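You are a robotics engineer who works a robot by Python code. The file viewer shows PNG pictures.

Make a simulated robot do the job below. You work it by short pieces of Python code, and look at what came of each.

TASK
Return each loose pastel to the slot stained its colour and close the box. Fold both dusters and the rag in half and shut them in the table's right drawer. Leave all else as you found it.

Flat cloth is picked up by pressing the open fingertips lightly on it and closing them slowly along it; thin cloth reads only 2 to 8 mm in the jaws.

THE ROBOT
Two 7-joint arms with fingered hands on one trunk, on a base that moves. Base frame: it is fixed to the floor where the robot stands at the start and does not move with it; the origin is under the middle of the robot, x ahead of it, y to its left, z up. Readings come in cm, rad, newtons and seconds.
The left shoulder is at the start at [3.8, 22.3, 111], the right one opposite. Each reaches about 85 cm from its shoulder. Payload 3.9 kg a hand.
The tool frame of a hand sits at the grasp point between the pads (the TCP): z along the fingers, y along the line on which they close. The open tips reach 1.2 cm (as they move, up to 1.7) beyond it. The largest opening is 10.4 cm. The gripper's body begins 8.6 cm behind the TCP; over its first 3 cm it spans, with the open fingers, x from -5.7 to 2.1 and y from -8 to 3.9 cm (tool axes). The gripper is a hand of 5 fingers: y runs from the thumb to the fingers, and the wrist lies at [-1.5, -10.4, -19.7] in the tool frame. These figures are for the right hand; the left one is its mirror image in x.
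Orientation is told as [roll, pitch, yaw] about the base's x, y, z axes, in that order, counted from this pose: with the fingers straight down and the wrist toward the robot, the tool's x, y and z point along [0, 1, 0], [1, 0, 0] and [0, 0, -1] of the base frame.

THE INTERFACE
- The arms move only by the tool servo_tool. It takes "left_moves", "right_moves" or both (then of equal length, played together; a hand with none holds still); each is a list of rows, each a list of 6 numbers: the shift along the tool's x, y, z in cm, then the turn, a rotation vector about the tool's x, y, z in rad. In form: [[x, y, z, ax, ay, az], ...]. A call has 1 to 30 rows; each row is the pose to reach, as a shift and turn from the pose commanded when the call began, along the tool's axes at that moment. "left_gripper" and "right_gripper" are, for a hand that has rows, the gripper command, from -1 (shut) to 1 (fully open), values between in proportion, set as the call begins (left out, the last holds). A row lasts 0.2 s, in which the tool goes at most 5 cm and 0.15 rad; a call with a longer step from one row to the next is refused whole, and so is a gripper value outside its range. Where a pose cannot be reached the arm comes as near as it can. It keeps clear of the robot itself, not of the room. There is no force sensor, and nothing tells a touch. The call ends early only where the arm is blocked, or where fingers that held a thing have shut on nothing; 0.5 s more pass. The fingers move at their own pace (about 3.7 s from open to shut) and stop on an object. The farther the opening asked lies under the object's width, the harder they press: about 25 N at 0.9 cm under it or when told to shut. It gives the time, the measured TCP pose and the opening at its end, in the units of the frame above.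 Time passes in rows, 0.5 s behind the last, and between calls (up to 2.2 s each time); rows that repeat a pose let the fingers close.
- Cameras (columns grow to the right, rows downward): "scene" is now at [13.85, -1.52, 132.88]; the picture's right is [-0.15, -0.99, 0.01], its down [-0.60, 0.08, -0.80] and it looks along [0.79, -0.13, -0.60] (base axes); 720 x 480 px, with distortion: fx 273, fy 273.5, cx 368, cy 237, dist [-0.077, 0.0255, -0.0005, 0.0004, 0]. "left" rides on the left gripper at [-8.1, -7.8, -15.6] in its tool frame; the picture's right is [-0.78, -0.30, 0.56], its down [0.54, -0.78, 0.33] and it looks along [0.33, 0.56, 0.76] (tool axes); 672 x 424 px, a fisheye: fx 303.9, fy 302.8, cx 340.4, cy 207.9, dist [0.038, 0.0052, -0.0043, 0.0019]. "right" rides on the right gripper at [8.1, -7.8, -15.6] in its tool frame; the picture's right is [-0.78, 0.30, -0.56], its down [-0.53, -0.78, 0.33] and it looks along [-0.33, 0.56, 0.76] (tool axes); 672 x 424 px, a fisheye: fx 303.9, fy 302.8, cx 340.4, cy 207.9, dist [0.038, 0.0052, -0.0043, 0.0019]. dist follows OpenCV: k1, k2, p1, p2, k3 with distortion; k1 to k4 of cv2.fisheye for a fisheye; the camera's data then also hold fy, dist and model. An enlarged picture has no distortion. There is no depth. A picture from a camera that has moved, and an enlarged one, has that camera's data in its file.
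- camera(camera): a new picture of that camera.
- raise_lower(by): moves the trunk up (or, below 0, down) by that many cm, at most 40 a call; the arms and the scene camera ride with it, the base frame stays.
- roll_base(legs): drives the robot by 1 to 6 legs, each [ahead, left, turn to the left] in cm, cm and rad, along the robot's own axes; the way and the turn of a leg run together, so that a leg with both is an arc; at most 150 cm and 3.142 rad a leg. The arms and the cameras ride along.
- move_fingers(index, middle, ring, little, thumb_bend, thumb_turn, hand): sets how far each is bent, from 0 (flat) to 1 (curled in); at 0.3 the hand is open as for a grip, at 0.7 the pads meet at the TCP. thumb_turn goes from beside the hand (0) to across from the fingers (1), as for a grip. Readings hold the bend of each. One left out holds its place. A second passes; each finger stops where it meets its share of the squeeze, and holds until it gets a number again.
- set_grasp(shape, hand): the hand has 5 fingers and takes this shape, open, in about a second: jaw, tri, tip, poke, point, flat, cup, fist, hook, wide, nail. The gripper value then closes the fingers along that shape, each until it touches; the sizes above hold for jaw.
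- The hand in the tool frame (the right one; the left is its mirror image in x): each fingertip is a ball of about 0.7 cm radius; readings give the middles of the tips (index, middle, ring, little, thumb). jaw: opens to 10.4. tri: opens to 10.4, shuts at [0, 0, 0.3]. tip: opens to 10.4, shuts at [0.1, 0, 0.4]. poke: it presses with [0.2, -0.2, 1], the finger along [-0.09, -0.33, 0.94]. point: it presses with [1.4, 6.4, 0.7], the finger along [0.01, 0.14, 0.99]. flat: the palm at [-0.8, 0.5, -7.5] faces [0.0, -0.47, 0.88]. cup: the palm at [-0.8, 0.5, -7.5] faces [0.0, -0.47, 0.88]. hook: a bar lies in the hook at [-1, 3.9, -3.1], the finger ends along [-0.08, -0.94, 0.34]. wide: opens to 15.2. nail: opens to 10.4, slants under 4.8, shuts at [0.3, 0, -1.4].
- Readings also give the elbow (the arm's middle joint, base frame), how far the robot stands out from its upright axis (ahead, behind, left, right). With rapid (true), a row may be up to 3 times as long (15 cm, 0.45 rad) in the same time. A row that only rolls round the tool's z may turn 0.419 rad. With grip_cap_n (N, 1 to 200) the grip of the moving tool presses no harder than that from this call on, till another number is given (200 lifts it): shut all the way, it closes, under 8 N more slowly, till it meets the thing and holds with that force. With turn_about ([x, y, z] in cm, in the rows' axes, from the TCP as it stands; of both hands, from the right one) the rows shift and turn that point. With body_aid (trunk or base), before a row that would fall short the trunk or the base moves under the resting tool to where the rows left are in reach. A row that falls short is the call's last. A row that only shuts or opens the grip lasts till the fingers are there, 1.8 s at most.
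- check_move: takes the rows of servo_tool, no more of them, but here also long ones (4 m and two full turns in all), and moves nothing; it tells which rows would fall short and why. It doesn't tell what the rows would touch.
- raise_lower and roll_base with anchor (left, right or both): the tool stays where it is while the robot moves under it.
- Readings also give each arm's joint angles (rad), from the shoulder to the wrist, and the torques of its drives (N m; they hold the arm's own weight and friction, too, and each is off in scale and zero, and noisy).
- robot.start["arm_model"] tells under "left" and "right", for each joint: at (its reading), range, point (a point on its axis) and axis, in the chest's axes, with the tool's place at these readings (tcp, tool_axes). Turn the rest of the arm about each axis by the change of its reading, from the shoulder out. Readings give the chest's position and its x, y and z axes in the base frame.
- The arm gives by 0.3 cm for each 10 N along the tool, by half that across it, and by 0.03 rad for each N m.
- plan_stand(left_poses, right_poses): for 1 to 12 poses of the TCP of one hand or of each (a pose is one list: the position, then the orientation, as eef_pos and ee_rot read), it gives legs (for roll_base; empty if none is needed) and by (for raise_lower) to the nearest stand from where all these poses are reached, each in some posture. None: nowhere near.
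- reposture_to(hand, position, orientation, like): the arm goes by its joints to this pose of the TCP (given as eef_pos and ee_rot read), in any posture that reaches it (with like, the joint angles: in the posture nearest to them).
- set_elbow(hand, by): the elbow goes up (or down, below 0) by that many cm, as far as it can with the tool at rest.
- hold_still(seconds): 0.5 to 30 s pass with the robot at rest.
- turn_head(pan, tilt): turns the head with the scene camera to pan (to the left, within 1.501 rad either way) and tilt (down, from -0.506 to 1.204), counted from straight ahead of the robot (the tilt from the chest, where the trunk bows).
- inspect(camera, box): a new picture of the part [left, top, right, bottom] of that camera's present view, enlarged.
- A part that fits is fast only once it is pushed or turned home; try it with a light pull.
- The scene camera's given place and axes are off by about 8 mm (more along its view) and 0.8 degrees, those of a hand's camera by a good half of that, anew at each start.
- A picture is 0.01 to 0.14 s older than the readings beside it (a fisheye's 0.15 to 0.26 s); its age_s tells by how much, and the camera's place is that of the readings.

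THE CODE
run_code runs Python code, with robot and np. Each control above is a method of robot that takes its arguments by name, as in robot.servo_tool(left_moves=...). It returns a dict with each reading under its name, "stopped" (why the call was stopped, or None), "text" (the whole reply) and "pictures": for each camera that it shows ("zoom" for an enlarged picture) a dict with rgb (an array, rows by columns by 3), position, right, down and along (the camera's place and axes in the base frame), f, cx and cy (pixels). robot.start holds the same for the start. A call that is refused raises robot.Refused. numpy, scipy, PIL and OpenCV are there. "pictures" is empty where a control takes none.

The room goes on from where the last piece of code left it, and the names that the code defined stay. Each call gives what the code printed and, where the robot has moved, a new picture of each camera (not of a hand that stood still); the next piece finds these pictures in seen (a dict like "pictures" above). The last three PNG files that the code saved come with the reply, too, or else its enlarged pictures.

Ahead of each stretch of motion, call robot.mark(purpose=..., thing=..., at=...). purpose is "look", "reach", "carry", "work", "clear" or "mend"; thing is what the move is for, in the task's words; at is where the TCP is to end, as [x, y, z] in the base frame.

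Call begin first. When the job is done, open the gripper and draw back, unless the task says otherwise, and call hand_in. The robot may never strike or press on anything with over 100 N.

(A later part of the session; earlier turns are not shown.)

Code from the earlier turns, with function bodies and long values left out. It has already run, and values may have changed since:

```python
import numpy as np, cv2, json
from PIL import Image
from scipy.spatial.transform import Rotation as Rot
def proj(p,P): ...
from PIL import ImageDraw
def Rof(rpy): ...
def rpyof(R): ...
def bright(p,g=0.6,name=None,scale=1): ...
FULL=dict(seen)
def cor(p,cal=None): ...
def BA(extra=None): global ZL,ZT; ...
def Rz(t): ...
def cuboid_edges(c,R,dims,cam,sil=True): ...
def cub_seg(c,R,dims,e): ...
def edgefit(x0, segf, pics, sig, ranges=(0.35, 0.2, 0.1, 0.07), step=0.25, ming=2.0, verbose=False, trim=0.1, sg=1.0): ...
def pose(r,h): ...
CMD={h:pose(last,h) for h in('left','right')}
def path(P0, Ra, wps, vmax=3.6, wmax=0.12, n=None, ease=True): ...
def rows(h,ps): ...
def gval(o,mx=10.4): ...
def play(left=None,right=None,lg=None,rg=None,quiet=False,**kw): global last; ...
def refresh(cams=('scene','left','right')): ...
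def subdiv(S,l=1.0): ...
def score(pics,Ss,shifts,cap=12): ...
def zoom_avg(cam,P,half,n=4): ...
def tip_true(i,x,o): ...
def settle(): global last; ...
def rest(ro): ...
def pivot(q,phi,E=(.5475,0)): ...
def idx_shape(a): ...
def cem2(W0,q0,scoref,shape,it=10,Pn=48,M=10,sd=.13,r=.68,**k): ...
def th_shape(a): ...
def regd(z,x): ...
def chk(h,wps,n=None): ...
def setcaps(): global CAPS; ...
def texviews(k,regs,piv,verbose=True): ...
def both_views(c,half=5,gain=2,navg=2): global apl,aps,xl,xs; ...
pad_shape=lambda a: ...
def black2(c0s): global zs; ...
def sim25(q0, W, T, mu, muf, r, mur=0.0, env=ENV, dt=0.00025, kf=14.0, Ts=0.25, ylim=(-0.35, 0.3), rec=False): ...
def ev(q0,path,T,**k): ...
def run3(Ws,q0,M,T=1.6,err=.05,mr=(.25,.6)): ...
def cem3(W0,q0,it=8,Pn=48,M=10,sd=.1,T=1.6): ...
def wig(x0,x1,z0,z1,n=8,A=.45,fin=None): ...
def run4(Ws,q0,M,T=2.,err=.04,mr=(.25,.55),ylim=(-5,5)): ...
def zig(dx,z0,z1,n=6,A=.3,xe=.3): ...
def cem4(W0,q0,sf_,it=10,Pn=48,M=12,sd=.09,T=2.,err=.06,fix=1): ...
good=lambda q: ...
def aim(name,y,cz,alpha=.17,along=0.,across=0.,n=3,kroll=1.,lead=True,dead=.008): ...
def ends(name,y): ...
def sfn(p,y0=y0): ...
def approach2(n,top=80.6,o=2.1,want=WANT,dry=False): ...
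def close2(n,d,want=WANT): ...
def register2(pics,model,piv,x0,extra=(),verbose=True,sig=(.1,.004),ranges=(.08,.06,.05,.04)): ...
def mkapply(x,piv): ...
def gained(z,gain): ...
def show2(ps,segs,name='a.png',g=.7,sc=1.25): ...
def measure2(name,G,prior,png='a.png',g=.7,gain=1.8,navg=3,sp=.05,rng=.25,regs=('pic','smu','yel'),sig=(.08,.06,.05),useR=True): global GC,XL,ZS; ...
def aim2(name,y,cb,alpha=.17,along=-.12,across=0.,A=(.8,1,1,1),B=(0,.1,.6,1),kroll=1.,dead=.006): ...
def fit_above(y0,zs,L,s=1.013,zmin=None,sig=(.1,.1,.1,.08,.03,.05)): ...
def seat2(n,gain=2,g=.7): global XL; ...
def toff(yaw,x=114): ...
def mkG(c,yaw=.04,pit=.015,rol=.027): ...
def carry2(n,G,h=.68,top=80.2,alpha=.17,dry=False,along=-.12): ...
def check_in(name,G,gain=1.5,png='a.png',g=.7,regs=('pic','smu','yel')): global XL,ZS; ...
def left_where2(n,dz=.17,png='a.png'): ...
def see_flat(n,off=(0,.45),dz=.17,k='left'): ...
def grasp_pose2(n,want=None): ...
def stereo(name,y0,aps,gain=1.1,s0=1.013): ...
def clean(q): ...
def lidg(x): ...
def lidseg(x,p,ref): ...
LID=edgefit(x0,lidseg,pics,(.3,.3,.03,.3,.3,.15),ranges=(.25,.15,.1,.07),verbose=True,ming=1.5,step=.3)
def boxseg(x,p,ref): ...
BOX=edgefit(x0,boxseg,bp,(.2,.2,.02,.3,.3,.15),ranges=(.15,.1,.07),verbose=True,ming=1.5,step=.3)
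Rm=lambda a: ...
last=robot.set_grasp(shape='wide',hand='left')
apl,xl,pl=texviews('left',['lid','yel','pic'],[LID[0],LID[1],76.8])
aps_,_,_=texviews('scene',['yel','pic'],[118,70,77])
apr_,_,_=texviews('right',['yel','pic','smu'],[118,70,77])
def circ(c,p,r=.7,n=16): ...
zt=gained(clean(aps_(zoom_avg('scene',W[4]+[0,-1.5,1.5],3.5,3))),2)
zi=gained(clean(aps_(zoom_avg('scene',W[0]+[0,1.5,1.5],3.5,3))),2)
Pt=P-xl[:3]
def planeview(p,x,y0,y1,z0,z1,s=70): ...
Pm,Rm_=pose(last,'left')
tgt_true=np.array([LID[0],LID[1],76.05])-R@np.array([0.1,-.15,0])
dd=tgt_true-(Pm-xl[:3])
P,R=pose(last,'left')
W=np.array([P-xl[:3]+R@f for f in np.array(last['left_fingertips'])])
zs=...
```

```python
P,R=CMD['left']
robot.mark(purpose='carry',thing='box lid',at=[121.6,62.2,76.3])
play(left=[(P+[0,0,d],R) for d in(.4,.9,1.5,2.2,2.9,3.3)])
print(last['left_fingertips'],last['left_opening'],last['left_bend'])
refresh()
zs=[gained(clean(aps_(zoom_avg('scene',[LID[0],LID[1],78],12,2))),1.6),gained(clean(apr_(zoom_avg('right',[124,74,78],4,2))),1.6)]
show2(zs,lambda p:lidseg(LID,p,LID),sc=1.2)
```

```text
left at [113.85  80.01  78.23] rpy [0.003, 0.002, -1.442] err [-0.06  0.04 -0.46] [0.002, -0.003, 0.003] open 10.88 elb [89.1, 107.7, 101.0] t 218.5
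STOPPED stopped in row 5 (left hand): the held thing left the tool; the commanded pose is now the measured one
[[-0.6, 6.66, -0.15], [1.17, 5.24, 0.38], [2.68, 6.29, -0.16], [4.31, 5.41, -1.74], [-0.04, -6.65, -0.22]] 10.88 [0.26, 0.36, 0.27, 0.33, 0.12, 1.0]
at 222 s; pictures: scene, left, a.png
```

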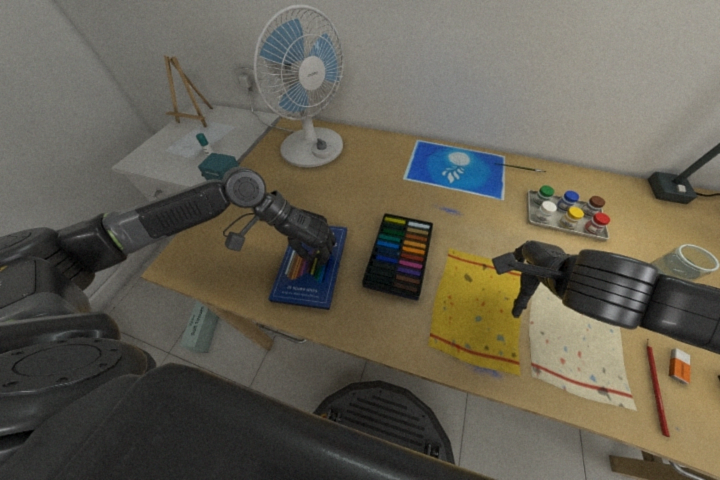

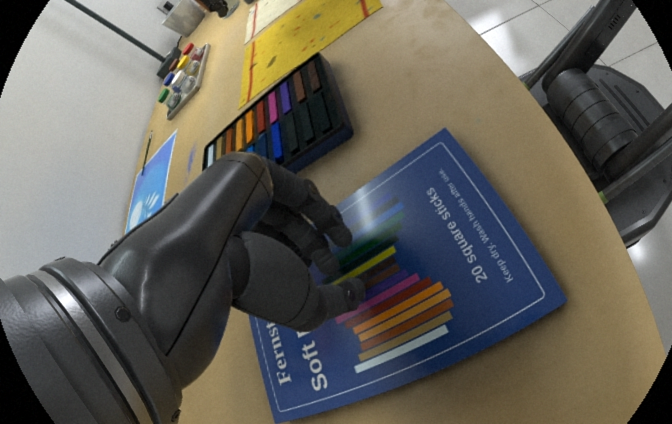

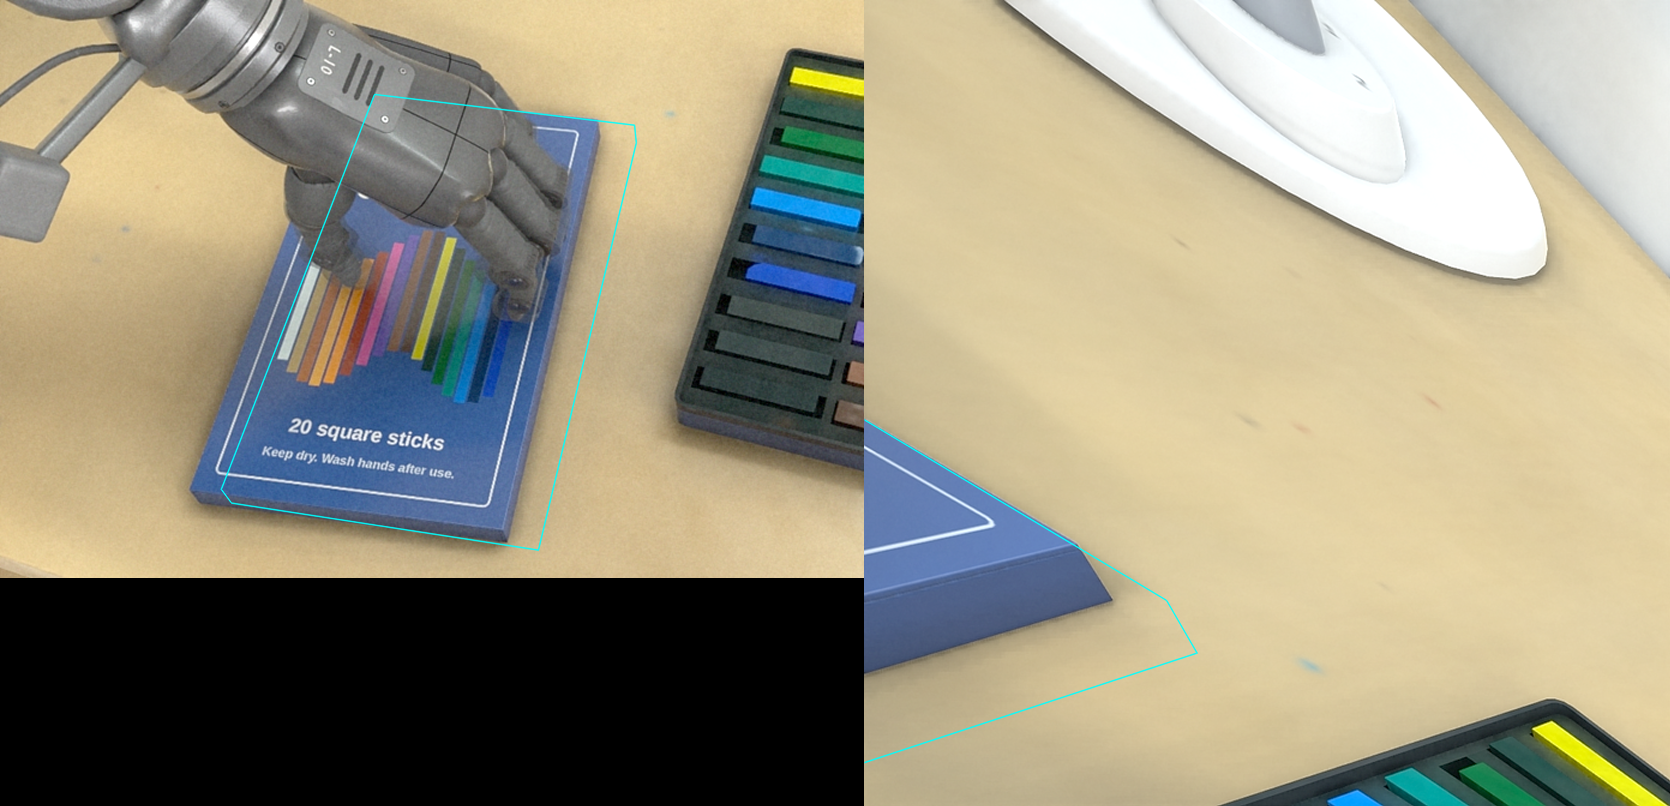

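```python
refresh()
aps_,_,_=texviews('scene',['yel','pic'],[118,70,77]); apr_,_,_=texviews('right',['yel','pic','smu'],[118,70,77])
pics=[clean(aps_(zoom_avg('scene',[114,81,76.8],13,3))),clean(aps_(zoom_avg('scene',[104,80,76.8],8,3))),clean(apr_(zoom_avg('right',[124,75,76.5],4,3)))]
def lidfit(x0,pics,rng=.6,vis=None):
    x0=np.array(x0,float); g=np.arange(-rng,rng+.001,.08); sh=np.array([[i,j,0] for i in g for j in g]); best=(-1,)
    for a in np.arange(-.04,.041,.01):
        x=x0.copy(); x[2]+=a; sc=score(pics,[subdiv(np.array(lidseg(x,p,x)),.7) for p in pics],sh,cap=5)
        if sc.max()>best[0]: x[:2]+=sh[sc.argmax()][:2]; best=(sc.max(),x)
    return edgefit(best[1],lidseg,pics,(.3,.3,.03,.002,.002,.002),ranges=(.2,.12,.08),verbose=True,ming=1.5,step=.3)
LID0=LID.copy()
LID=lidfit(LID0+[0,1.65,.008,0,0,0],pics); print(LID.round(3).tolist())
show2([pics[0],pics[2]],lambda p:lidseg(LID,p,LID),sc=1.2)
print(last['text'][:1800])
```

```text
yel 43 [-0.01  0.  ]; pic 31 [-0.02  0.  ]; texreg [-0.01 -0.    0.02] [0.001, 0.0003, 0.0001] med 0.009
yel 51 [-0.01  0.03]; pic 24 [-0.01  0.03]; smu 5 [0.01 0.05]; texreg [-0.01  0.03  0.01] [0.0001, 0.0002, -0.0] med 0.01
  n [195, 116, 31] med [0.005, 0.005, 0.011]
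[114.076, 81.196, 0.15, 21.227, 13.289, 1.438]
time: 218.5
left_eef_pos: [113.85, 80.01, 78.23]
left_ee_rot: [0.003, 0.002, -1.442]
left_opening: 10.88
left_shape: wide
left_bend: [0.26, 0.36, 0.27, 0.33, 0.12, 1.0]
left_fingertips: [[-0.6, 6.66, -0.15], [1.17, 5.24, 0.38], [2.68, 6.29, -0.16], [4.31, 5.41, -1.74], [-0.04, -6.65, -0.22]]
left_joint angles: [0.752, 1.196, -0.899, 1.95, 1.719, -1.058, -0.925]
left_joint torques: [9.43, 7.74, 6.15, 2.43, 0.59, 0.45, 0.02]
left_elbow: [89.1, 107.7, 101.0]
right_eef_pos: [115.68, 38.56, 84.69]
right_ee_rot: [0.0, 0.004, -0.014]
right_opening: 10.37
right_shape: jaw
right_bend: [0.3, 0.3, 0.3, 0.3, 0.3, 0.97]
right_fingertips: [[0.62, 5.83, 0.3], [-1.07, 5.83, 0.34], [-2.83, 5.84, -0.02], [-4.31, 5.68, -1.88], [-0.04, -5.92, 0.17]]
right_joint angles: [1.438, 0.951, -1.587, 2.382, 0.693, -1.457, 1.491]
right_joint torques: [14.83, 1.7, 7.62, 1.41, -0.69, 0.1, -0.06]
right_elbow: [98.9, 7.59, 106.2]
left joints allow a turn about the tool's z of: [2.793, -2.269]
trunk travel left (down, up): [-22.8, 16.3]
robot x, y, heading: [75.49, 55.1, -0.012]
stands out: [48.0, 40.0, 60.0, 54.0]
chest position: [75.44, 55.7, 111.28]
chest axes: [[0.9952, -0.0112, -0.0967], [0.0112, 0.9999, -0.0005], [0.0967, -0.0006, 0.9953]]
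head pan, tilt: [0.298, 0.848]
stopped in row 5 (left hand): the held thing left the tool; the commanded pose is now the measured one
at 222 s; pictures: a.png
```

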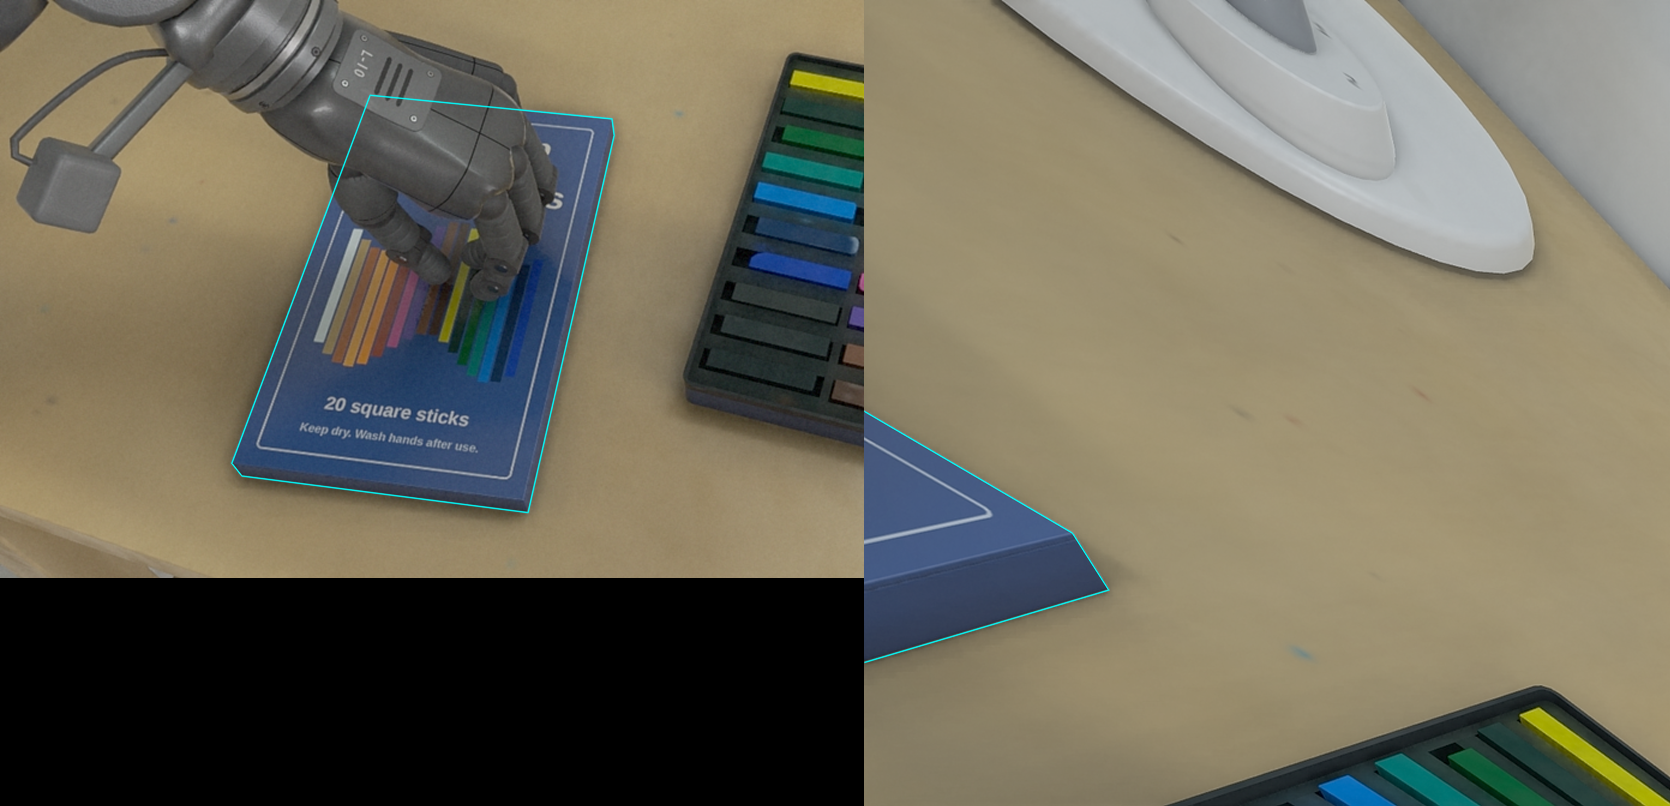

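```python
CMD['right']=pose(last,'right')
print(CMD['left'][0],rpyof(CMD['left'][1]))
def m2t(p): p=np.array(p,float); return p-np.array([.045-.019*(p[0]-114),-.205-.018*(p[1]-66),.09])
def side_pose(h,c,yaw,gap,hz,ti,tt,rho=.35,W=13.5):
    # c: told-frame lid centre (x,y); tips' centres at height hz; gap: ball surface to wall
    s=1 if h=='left' else -1; ti=np.array(ti); tt=np.array(tt); R=Rof([-s*rho,0,0])
    u=R@(ti-tt); u/=np.linalg.norm(u); ax=np.cross(u,[1,0,0]); R=Rot.from_rotvec(ax/np.linalg.norm(ax)*np.arcsin(np.linalg.norm(ax))).as_matrix()@R
    R=Rz(yaw)@R; m=np.array([c[0],c[1],hz])+Rz(yaw)@np.array([0,s*(W/2+.7+gap),0])
    return m-R@((ti+tt)/2),R
TI={'left':([-.6,5.85,.3],[0,-5.95,.2]),'right':([.6,5.85,.3],[0,-5.95,.2])}
cl=m2t([LID[0],LID[1],ZT]); cb=m2t([BOX[0],BOX[1],ZT]); print(cl,cb)
for rho in(.25,.35):
  seq={h:[side_pose(h,cl,LID[2],.8,cl[2]+4.5,*TI[h],rho),side_pose(h,cl,LID[2],0,cl[2]+.85,*TI[h],rho),side_pose(h,cl,LID[2],0,cl[2]+4,*TI[h],rho),side_pose(h,cb,BOX[2],0,cl[2]+4,*TI[h],rho),side_pose(h,cb,BOX[2],0,cl[2]+1.6,*TI[h],rho)] for h in TI}
  for h in TI: print(h,[(p.round(1).tolist(),np.round(rpyof(r),2).tolist()) for p,r in seq[h][1::3]])
  pp={h:path(*CMD[h],[seq[h][0]],n=10)+seq[h][1:] for h in TI}
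  print(robot.check_move(left_moves=rows('left',pp['left']),right_moves=rows('right',pp['right']))['text'])
print(robot.start['arm_model']['right'])
```

```text
[113.85  80.01  78.23] [ 0.    0.   -1.44]
[114.03  81.67  75.28] [122.08  61.95  75.28]
left [([112.9, 89.4, 76.3], [-0.25, 0.0, 0.2]), ([122.0, 69.8, 77.0], [-0.25, 0.0, 0.06])]
right [([115.2, 74.0, 76.3], [0.25, 0.0, 0.1]), ([122.2, 54.1, 77.0], [0.25, 0.0, -0.04])]
every row is in reach
left fingertips at the last pose, as now bent (base frame): [[123.3, 69.2, 76.8], [122.3, 70.8, 76.4], [123.0, 72.5, 76.4], [122.4, 74.3, 77.2], [120.8, 69.6, 76.8]]
right fingertips at the last pose, as now bent (base frame): [[128.0, 54.5, 77.0], [128.0, 52.9, 76.5], [127.9, 51.2, 76.4], [127.7, 49.3, 77.9], [116.2, 54.4, 77.0]]
left [([112.9, 89.4, 76.3], [-0.35, 0.01, 0.2]), ([122.0, 69.8, 77.0], [-0.35, 0.01, 0.06])]
right [([115.2, 73.9, 76.3], [0.35, 0.01, 0.1]), ([122.2, 54.1, 77.0], [0.35, 0.01, -0.04])]
every row is in reach
left fingertips at the last pose, as now bent (base frame): [[123.3, 69.2, 76.8], [122.3, 70.7, 76.3], [123.0, 72.4, 76.1], [122.4, 74.3, 76.7], [120.8, 69.6, 76.8]]
right fingertips at the last pose, as now bent (base frame): [[128.0, 54.5, 77.0], [128.0, 53.0, 76.3], [127.9, 51.2, 76.1], [127.7, 49.2, 77.4], [116.2, 54.4, 77.0]]
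{'at': [1.43815, 0.9512, -1.58616, 2.3829, 0.6901, -1.45857, 1.49103], 'range': [[-1.15192, 2.96706], [-0.40143, 2.56563], [-2.56563, 2.56563], [0.03491, 2.51327], [-2.86234, 2.86234], [-2.00713, 2.00713], [-3.00197, 3.00197]], 'point': [[3.85, -15.33, 0.06], [3.85, -22.28, 0.06], [9.5, -30.28, -0.69], [24.31, -47.79, -2.67], [27.59, -38.48, -3.23], [30.39, -18.12, -3.83], [34.11, -18.13, -7.88]], 'axis': [[0.0, -1.0, 0.0002], [-0.131, -0.0002, -0.9914], [0.5756, -0.8142, -0.0759], [0.1435, 0.0092, 0.9896], [0.1361, 0.9903, -0.0289], [0.7347, -0.0813, 0.6735], [0.6757, -0.0013, -0.7372]], 'slides': [False, False, False, False, False, False, False], 'tcp': [42.68, -16.64, -22.46], 'tool_axes': [[0.002, 1.0, 0.0001], [0.9954, -0.0021, 0.096], [0.096, -0.0001, -0.9954]]}
at 222 s; pictures: scene
```

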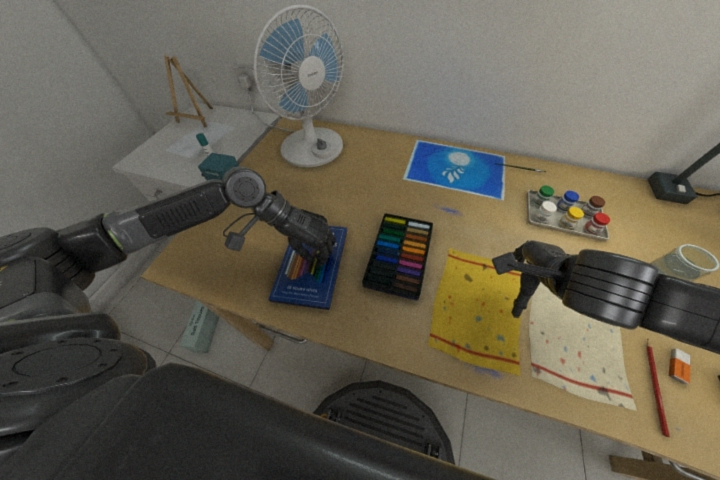

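```python
robot.mark(purpose='mend',thing='box lid',at=[112.9,90.2,76.3])
last=robot.set_grasp(shape='tip',hand='left'); print(last['left_fingertips'],last['left_opening'],last['left_bend'])
last=robot.set_grasp(shape='tip',hand='right')
for h in TI: print(h,last[h+'_fingertips'],last[h+'_opening'],last[h+'_bend'])
```

```text
[[-0.11, 5.57, 0.27], [0.96, -0.36, -4.54], [2.52, -0.75, -5.12], [3.6, -0.98, -5.85], [-0.1, -5.74, 0.16]] 9.79 [0.32, 0.92, 0.93, 0.94, 0.32, 0.98]
left [[0.05, 5.66, 0.32], [0.92, -0.42, -4.75], [2.52, -0.77, -5.33], [3.57, -0.82, -6.19], [-0.05, -5.98, 0.25]] 10.23 [0.31, 0.93, 0.95, 0.96, 0.3, 0.97]
right [[0.03, 5.82, 0.26], [-0.89, -0.31, -4.26], [-2.53, -0.76, -5.21], [-3.7, -0.87, -5.59], [-0.04, -5.92, 0.17]] 10.3 [0.31, 0.9, 0.93, 0.92, 0.3, 0.97]
at 224 s; pictures: scene, left
```

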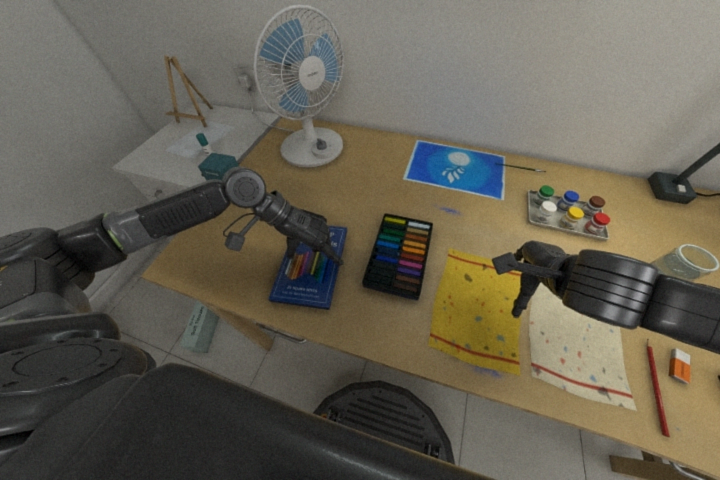

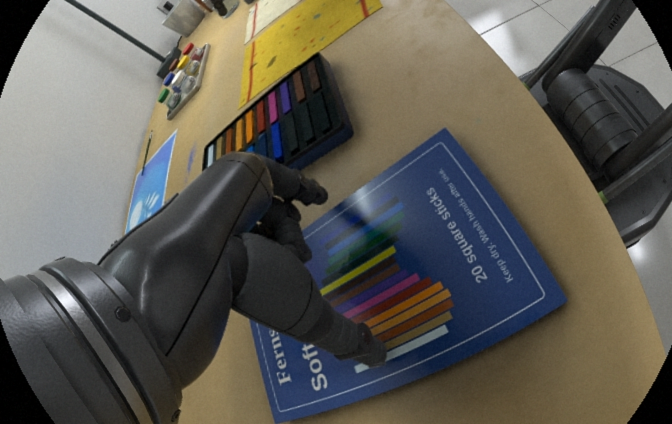

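```python
TI={'left':([0,5.82,.3],[-.04,-5.95,.2]),'right':([0,5.82,.3],[-.04,-5.95,.2])}
RHO=.33; ZTT=cl[2]
def both(c,yaw,gap,hz): return {h:side_pose(h,c,yaw,gap,ZTT+hz,*TI[h],RHO) for h in TI}
a=both(cl,LID[2],1.0,4.2); b=both(cl,LID[2],.85,2.0); c_=both(cl,LID[2],.8,.85)
def mid(h,T,f,z):
    P,R=CMD[h]; Q=P+(T[0]-P)*f; Q[2]=z; return (Q,Rot.from_rotvec(f*Rot.from_matrix(T[1]@R.T).as_rotvec()).as_matrix()@R)
N=17
pp={'left':path(*CMD['left'],[mid('left',a['left'],.15,80.3),mid('left',a['left'],.6,81.2),a['left']],n=N),'right':path(*CMD['right'],[mid('right',a['right'],.6,83.5),a['right']],n=N)}
for h in TI: pp[h]+=[((a[h][0]+b[h][0])/2,b[h][1]),b[h],((c_[h][0]*2+b[h][0])/3,b[h][1]),c_[h]]
for h in TI:
    X=np.array([CMD[h][0]]+[p for p,_ in pp[h]]); Rs=[CMD[h][1]]+[r for _,r in pp[h]]
    print(h,np.linalg.norm(np.diff(X,axis=0),axis=1).max().round(2),max(np.linalg.norm(Rot.from_matrix(Rs[i+1]@Rs[i].T).as_rotvec()) for i in range(len(Rs)-1)).round(3))
cam=lambda h,P,R:P+R@np.array([-8.1 if h=='left' else 8.1,-7.8,-15.6])
print([round(float(np.linalg.norm(cam('left',*l)-cam('right',*r))),1) for l,r in zip(pp['left'],pp['right'])])
print(robot.check_move(left_moves=rows('left',pp['left']),right_moves=rows('right',pp['right']))['text'])
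```

```text
left 1.1 0.141
right 2.82 0.03
[39.7, 38.5, 37.1, 35.3, 33.3, 31.2, 28.8, 26.4, 24.0, 21.7, 19.6, 17.6, 15.9, 14.4, 13.3, 12.4, 11.8, 11.7, 11.5, 11.4, 11.4]
every row is in reach
left fingertips at the last pose, as now bent (base frame): [[118.5, 90.7, 76.1], [112.1, 92.2, 80.5], [111.4, 93.9, 80.7], [111.2, 95.2, 81.1], [106.9, 89.0, 76.1]]
right fingertips at the last pose, as now bent (base frame): [[121.0, 74.5, 76.3], [115.3, 71.2, 80.2], [115.1, 69.3, 80.6], [115.1, 68.0, 80.6], [109.4, 72.6, 76.2]]
at 224 s; pictures: scene
```

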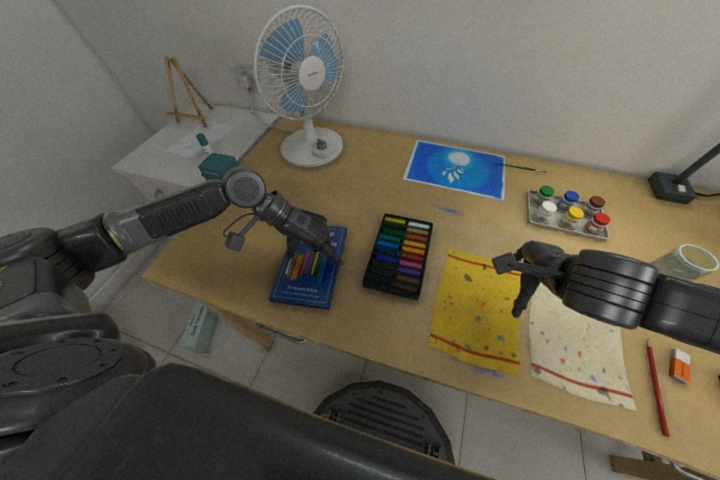

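```python
robot.mark(purpose='reach',thing='box lid',at=c_['left'][0].tolist())
play(left=pp['left'],right=pp['right'],lg=1,rg=1,grip_cap_n=30); settle()
refresh()
aps_,xs,_=texviews('scene',['yel','pic'],[118,70,77])
def tipsW(h): P,R=pose(last,h); return np.array([P+R@f for f in np.array(last[h+'_fingertips'])])
def t2m(p):
    q=np.array(p,float)
    for _ in range(3): q=q+(p-m2t(q))
    return q
Wt={h:np.array([t2m(w) for w in tipsW(h)]) for h in TI}
for h in TI: print(h,((Wt[h]-[LID[0],LID[1],ZT])@Rz(LID[2]))[[0,4]],last[h+'_fingertips'][::4])
zs=[gained(clean(aps_(zoom_avg('scene',[LID[0],LID[1],76.8],13,2))),1.6)]
show2(zs,lambda p:sum([circ(w,p) for h in TI for w in Wt[h][[0,4]]],[])+lidseg(LID,p,LID),sc=1.8)
```

```text
left at [112.79  89.96  76.31] rpy [-0.332, -0.01, 0.147] err [-0.05  0.02 -0.05] [-0.002, -0.001, -0.003] open 10.23 elb [80.6, 110.7, 111.3] t 229.0
right at [115.23  73.5   76.43] rpy [0.328, -0.005, 0.145] err [-0.11  0.04  0.06] [-0.002, 0.002, 0.001] open 10.37 elb [108.3, 33.9, 96.1] t 229.0
yel 24 [-0.01 -0.  ]; pic 31 [-0.02  0.01]; texreg [-0.   -0.01  0.01] [0.001, 0.0002, 0.0002] med 0.011
left [[ 5.58  8.16  0.78]
 [-5.84  8.12  0.76]] [[0.05, 5.66, 0.32], [-0.05, -5.98, 0.25]]
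right [[ 5.7  -8.07  0.96]
 [-5.86 -8.02  0.95]] [[0.01, 5.84, 0.25], [0.01, -5.94, 0.2]]
at 230 s; pictures: scene, right, left, a.png
```

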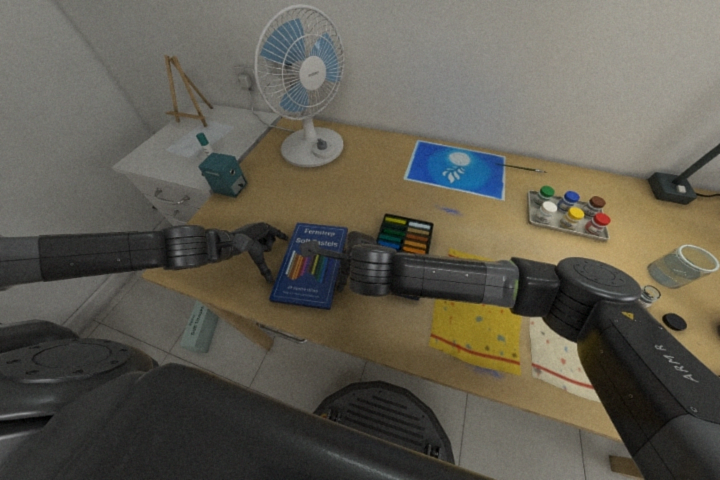

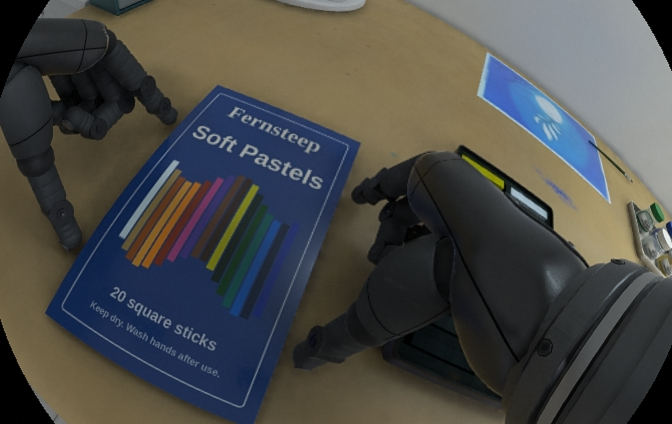

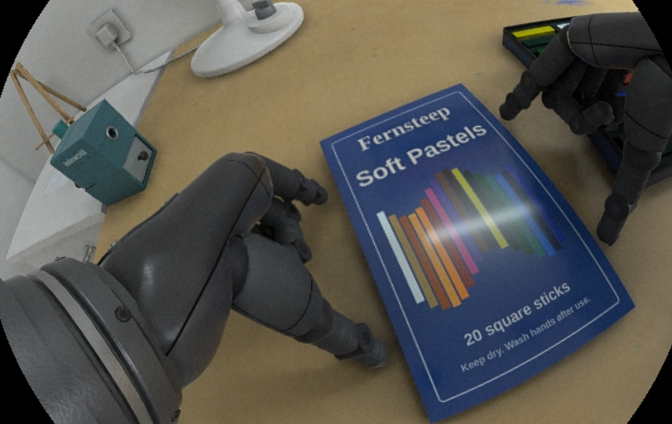

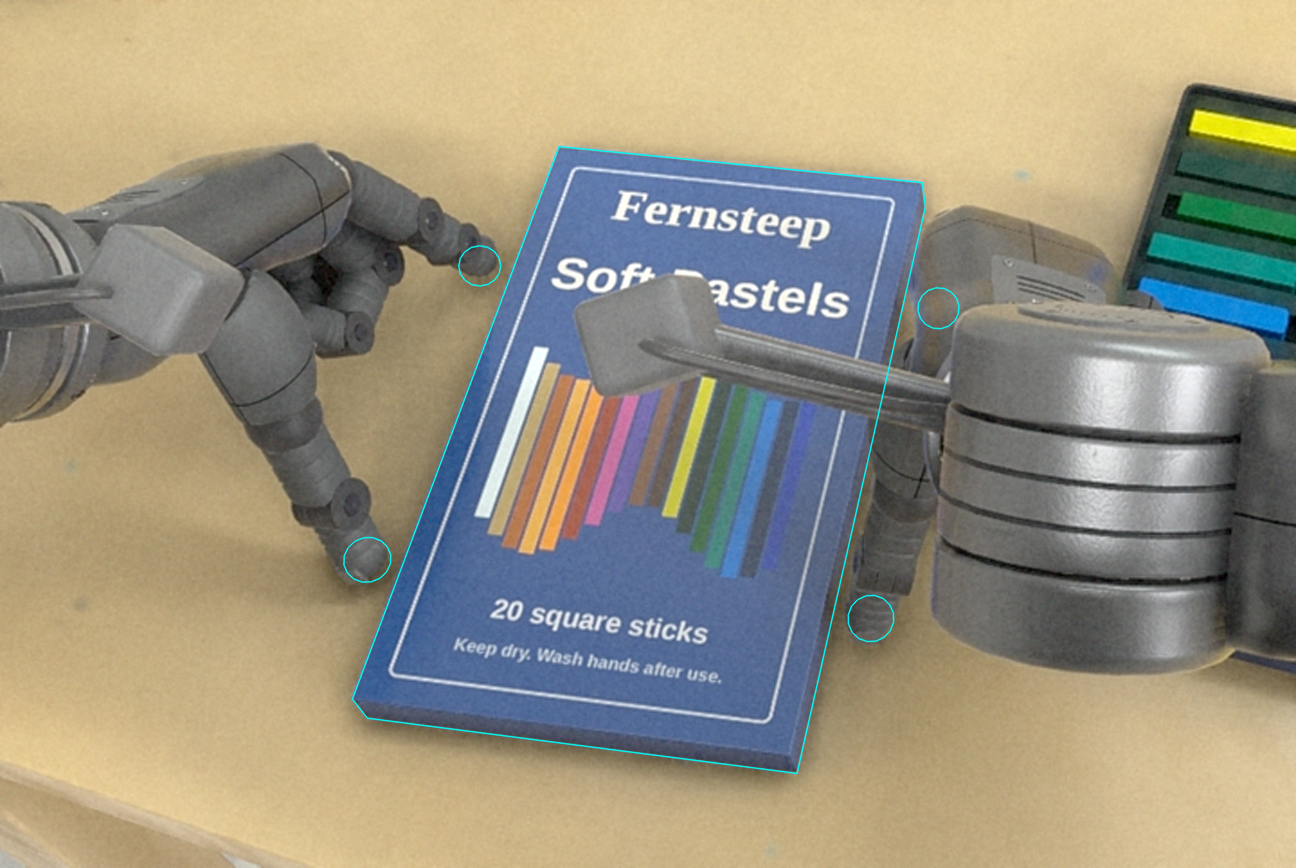

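```python
ny=Rz(LID[2])@np.array([0,1.,0])
Pl,Rl=CMD['left']; Pr,Rr=CMD['right']
t0={h:np.array(last[h+'_joint torques']) for h in TI}
play(left=[(Pl-ny*d+[0,0,.08],Rl) for d in(.55,.85,1.0)],right=[(Pr+ny*d+[0,0,-.08],Rr) for d in(.55,.85,1.0)])
for h in TI:
    P,R=pose(last,h); print(h,last[h+'_fingertips'][::4],'err across %.2f'%((P-CMD[h][0])@ny),np.array(last[h+'_joint torques'])-t0[h])
Wt={h:np.array([t2m(w) for w in tipsW(h)]) for h in TI}
for h in TI: print(h,((Wt[h]-[LID[0],LID[1],ZT])@Rz(LID[2]))[[0,4]].round(2).tolist())
refresh()
zs=[gained(clean(cor(zoom_avg(k,Wt[h][i],2.2,2))),2) for k,h,i in(('left','left',0),('left','left',4),('right','right',0),('right','right',4))]
show2(zs,[],sc=.62)
zs=[gained(clean(cor(zoom_avg(k,Wt[h][i],2.2,2))),2) for k,h,i in(('right','left',0),('right','left',4),('left','right',0),('left','right',4))]
show2(zs,[],'b.png',sc=.62)
```

```text
left at [112.98  89.09  76.41] rpy [-0.33, -0.01, 0.147] err [-0.01  0.14 -0.03] [0.0, -0.001, -0.003] open 10.27 elb [80.9, 110.7, 110.8] t 230.4
right at [115.18  74.35  76.45] rpy [0.328, -0.004, 0.145] err [-0.01 -0.1   0.16] [-0.002, 0.003, 0.001] open 10.37 elb [108.3, 34.7, 96.0] t 230.4
left [[0.05, 5.66, 0.32], [0.06, -6.01, 0.13]] err across 0.14 [ 0.68 -1.86  0.18  0.91  0.11  0.26 -0.04]
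right [[-0.04, 5.77, 0.19], [-0.09, -6.14, 0.13]] err across -0.10 [-0.42 -1.88  0.09  0.08  0.    0.49  0.04]
left [[5.63, 7.28, 0.87], [-5.83, 7.39, 0.93]]
right [[5.7, -7.29, 1.0], [-5.99, -7.29, 1.0]]
at 230 s; pictures: scene, right, left, a.png, b.png
```

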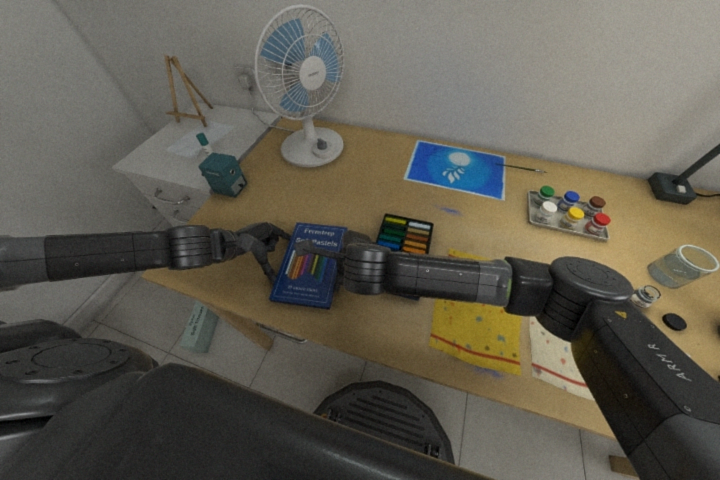

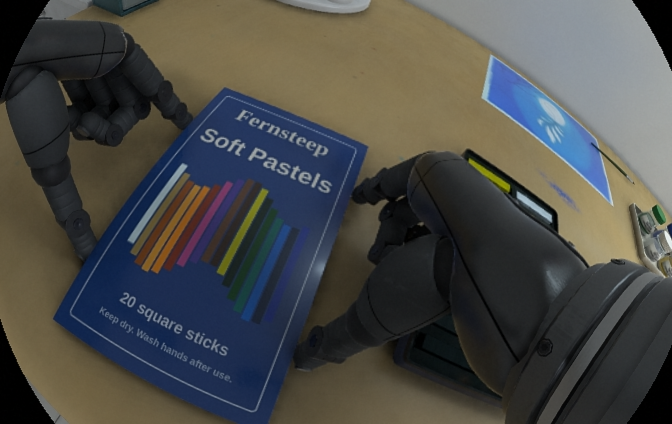

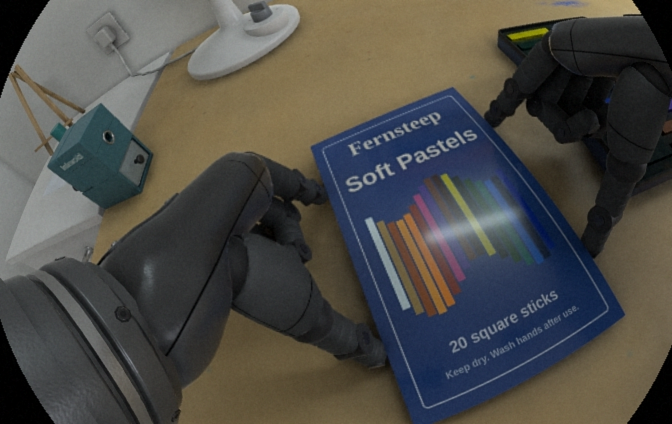

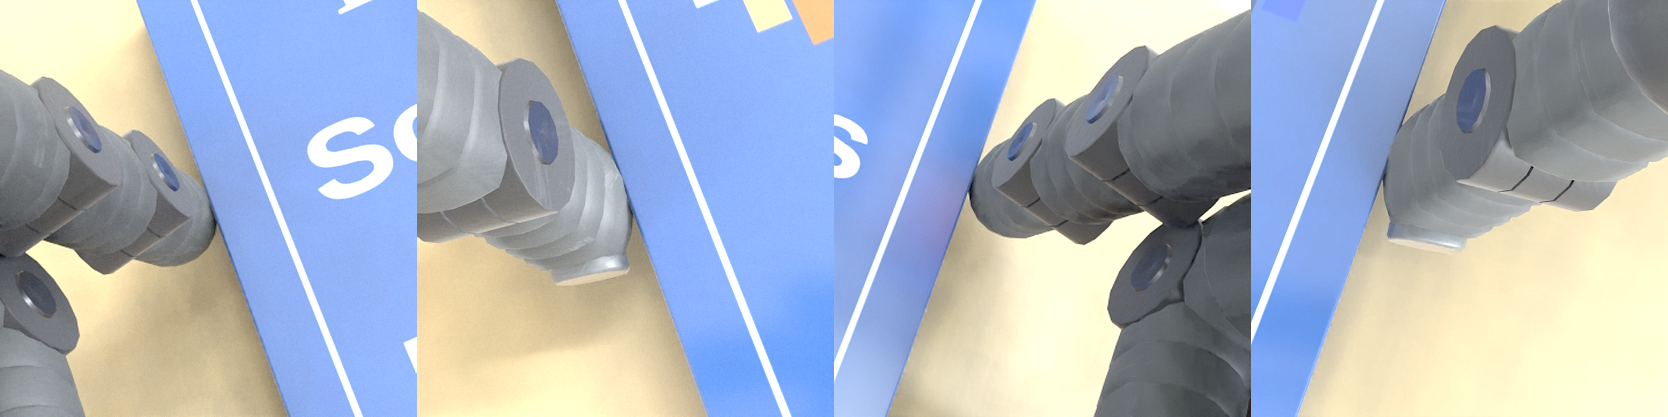

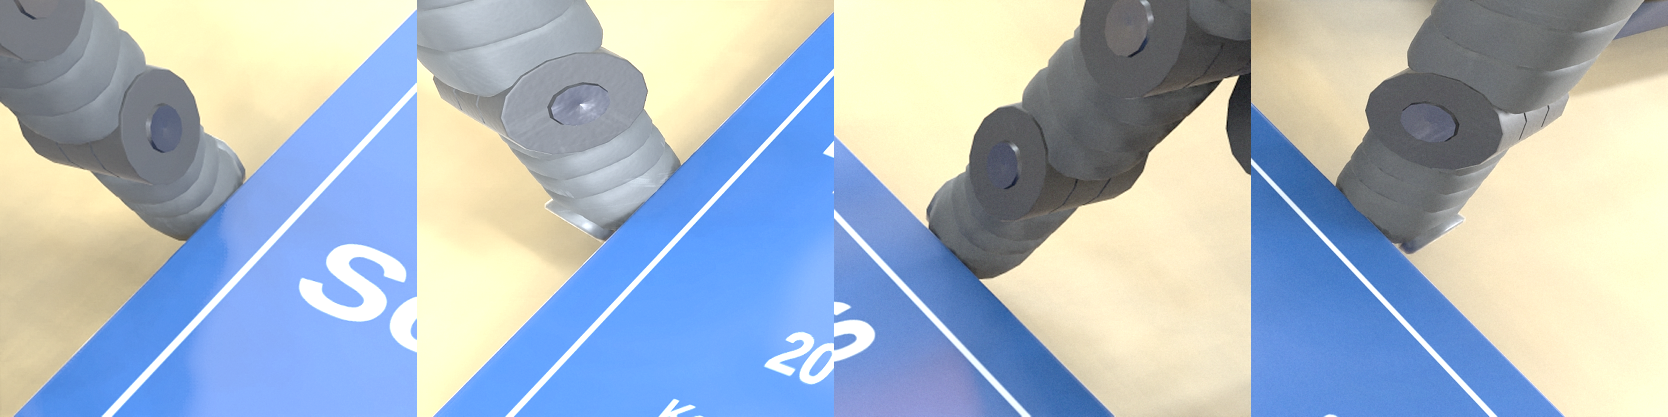

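```python
Pl,Rl=CMD['left']; Pr,Rr=CMD['right']
robot.mark(purpose='carry',thing='box lid',at=[122.1,69.4,77.1])
ds=(.1,.6,1.4,2.2,2.7)
play(left=[(Pl-ny*.05+[0,0,d],Rl) for d in ds],right=[(Pr+ny*.05+[0,0,d],Rr) for d in ds])
for h in TI:
    P,R=pose(last,h); print(h,last[h+'_fingertips'][::4],'err across %.2f'%((P-CMD[h][0])@ny),np.array(last[h+'_joint torques'])-t0[h])
refresh()
aps_,xs,_=texviews('scene',['yel','pic'],[118,70,77])
def l6(y): return (np.array(y[:3]),Rot.from_euler('xyz',[y[5],y[4],y[3]]).as_matrix(),(LID[3],LID[4],LID[5]))
def l6seg(y,p,ref): return [cub_seg(*l6(y),e) for e in cuboid_edges(*l6(ref),p['position'])]
y6=np.array([LID[0],LID[1],ZT+.72+2.7,LID[2],0,0])
zs=[gained(clean(aps_(zoom_avg('scene',y6[:3],13,2))),1.6)]
show2(zs,lambda p:l6seg(y6,p,y6),sc=1.8)
```

```text
left at [112.92  89.03  79.08] rpy [-0.33, -0.009, 0.145] err [-0.08  0.13 -0.06] [-0.0, 0.0, -0.005] open 9.76 elb [80.1, 110.7, 112.3] t 231.9
right at [115.12  74.39  79.05] rpy [0.328, -0.005, 0.145] err [-0.06 -0.11  0.06] [-0.002, 0.002, 0.001] open 10.0 elb [108.7, 34.8, 97.0] t 231.9
left [[-0.05, 5.95, 0.2], [-0.09, -5.95, 0.16]] err across 0.14 [ 0.   -2.02  0.67  1.2   0.26  0.89  0.11]
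right [[-0.07, 5.88, 0.17], [0.02, -5.87, 0.07]] err across -0.10 [ 0.01 -1.93  1.    0.82  0.01  1.11  0.19]
yel 26 [-0.01 -0.  ]; pic 31 [-0.02  0.  ]; texreg [-0.01 -0.01  0.02] [0.001, 0.0003, 0.0001] med 0.012
at 236 s; pictures: scene, right, left, a.png
```

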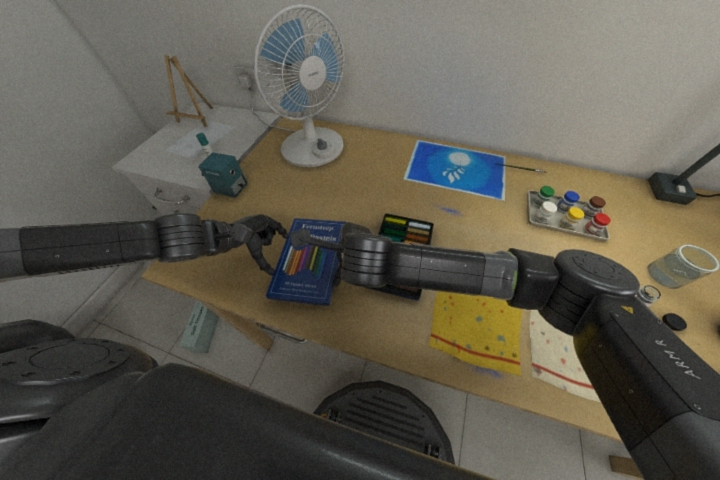

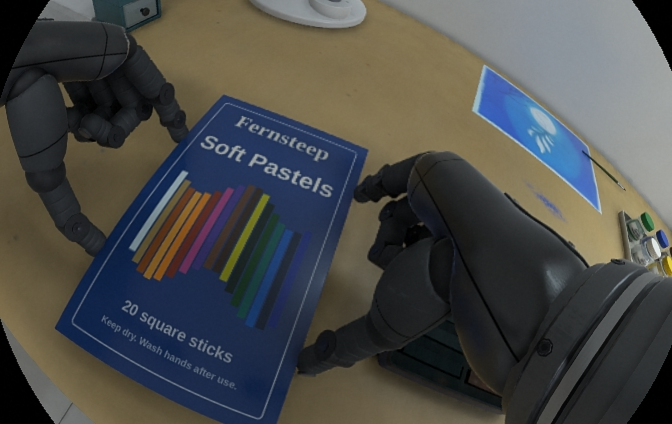

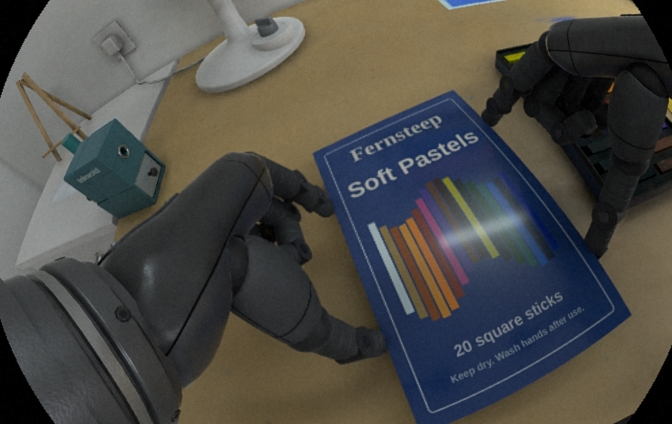

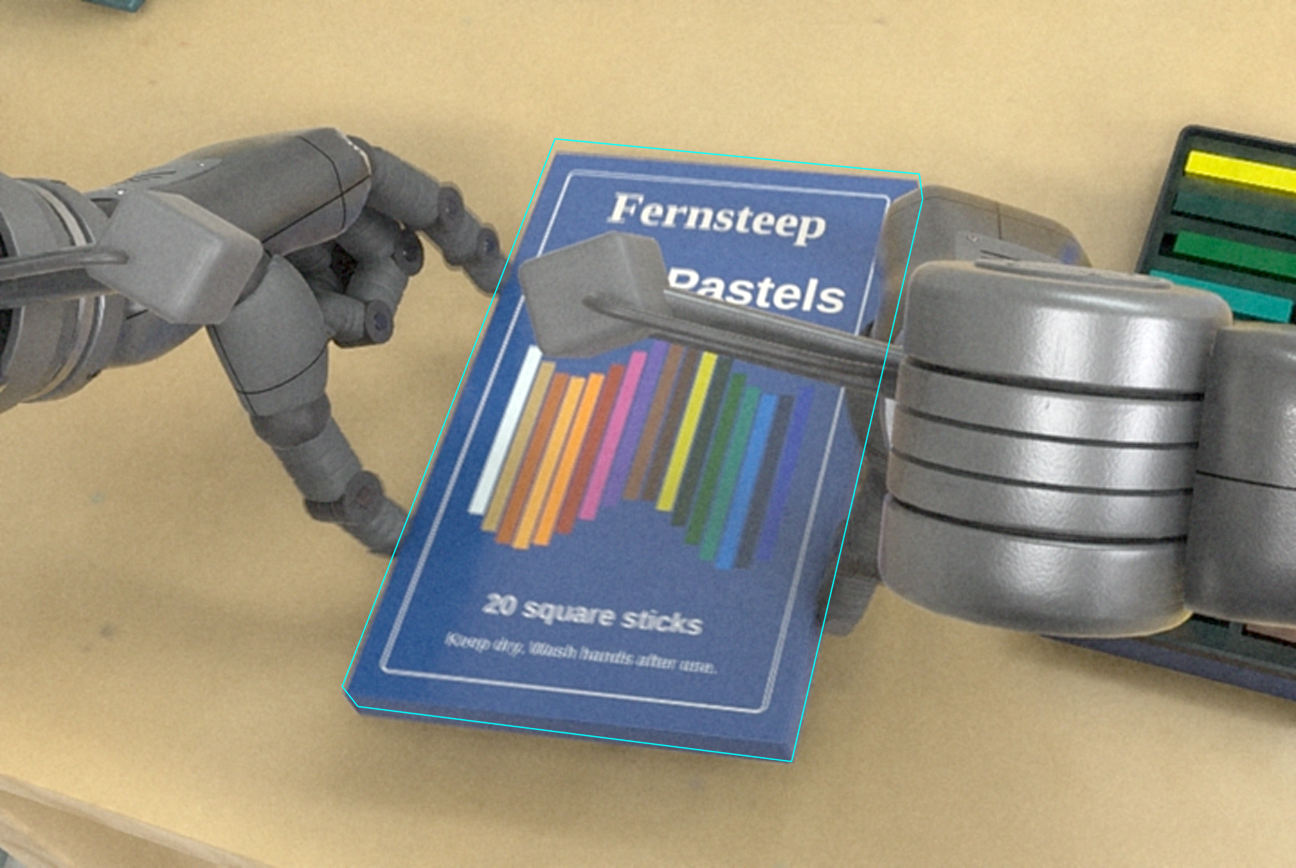

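```python
r=robot.camera(camera='scene'); print(r['text'][:1500])
refresh(); zs=[gained(clean(aps_(zoom_avg('scene',y6[:3],13,1))),1.6)]
show2(zs,lambda p:l6seg(y6,p,y6),sc=1.8)
Image.fromarray(np.hstack([bright(FULL['left'],.7),bright(FULL['right'],.7)])).save('b.png')
```

```text
taken
at 240 s; pictures: a.png, b.png
```

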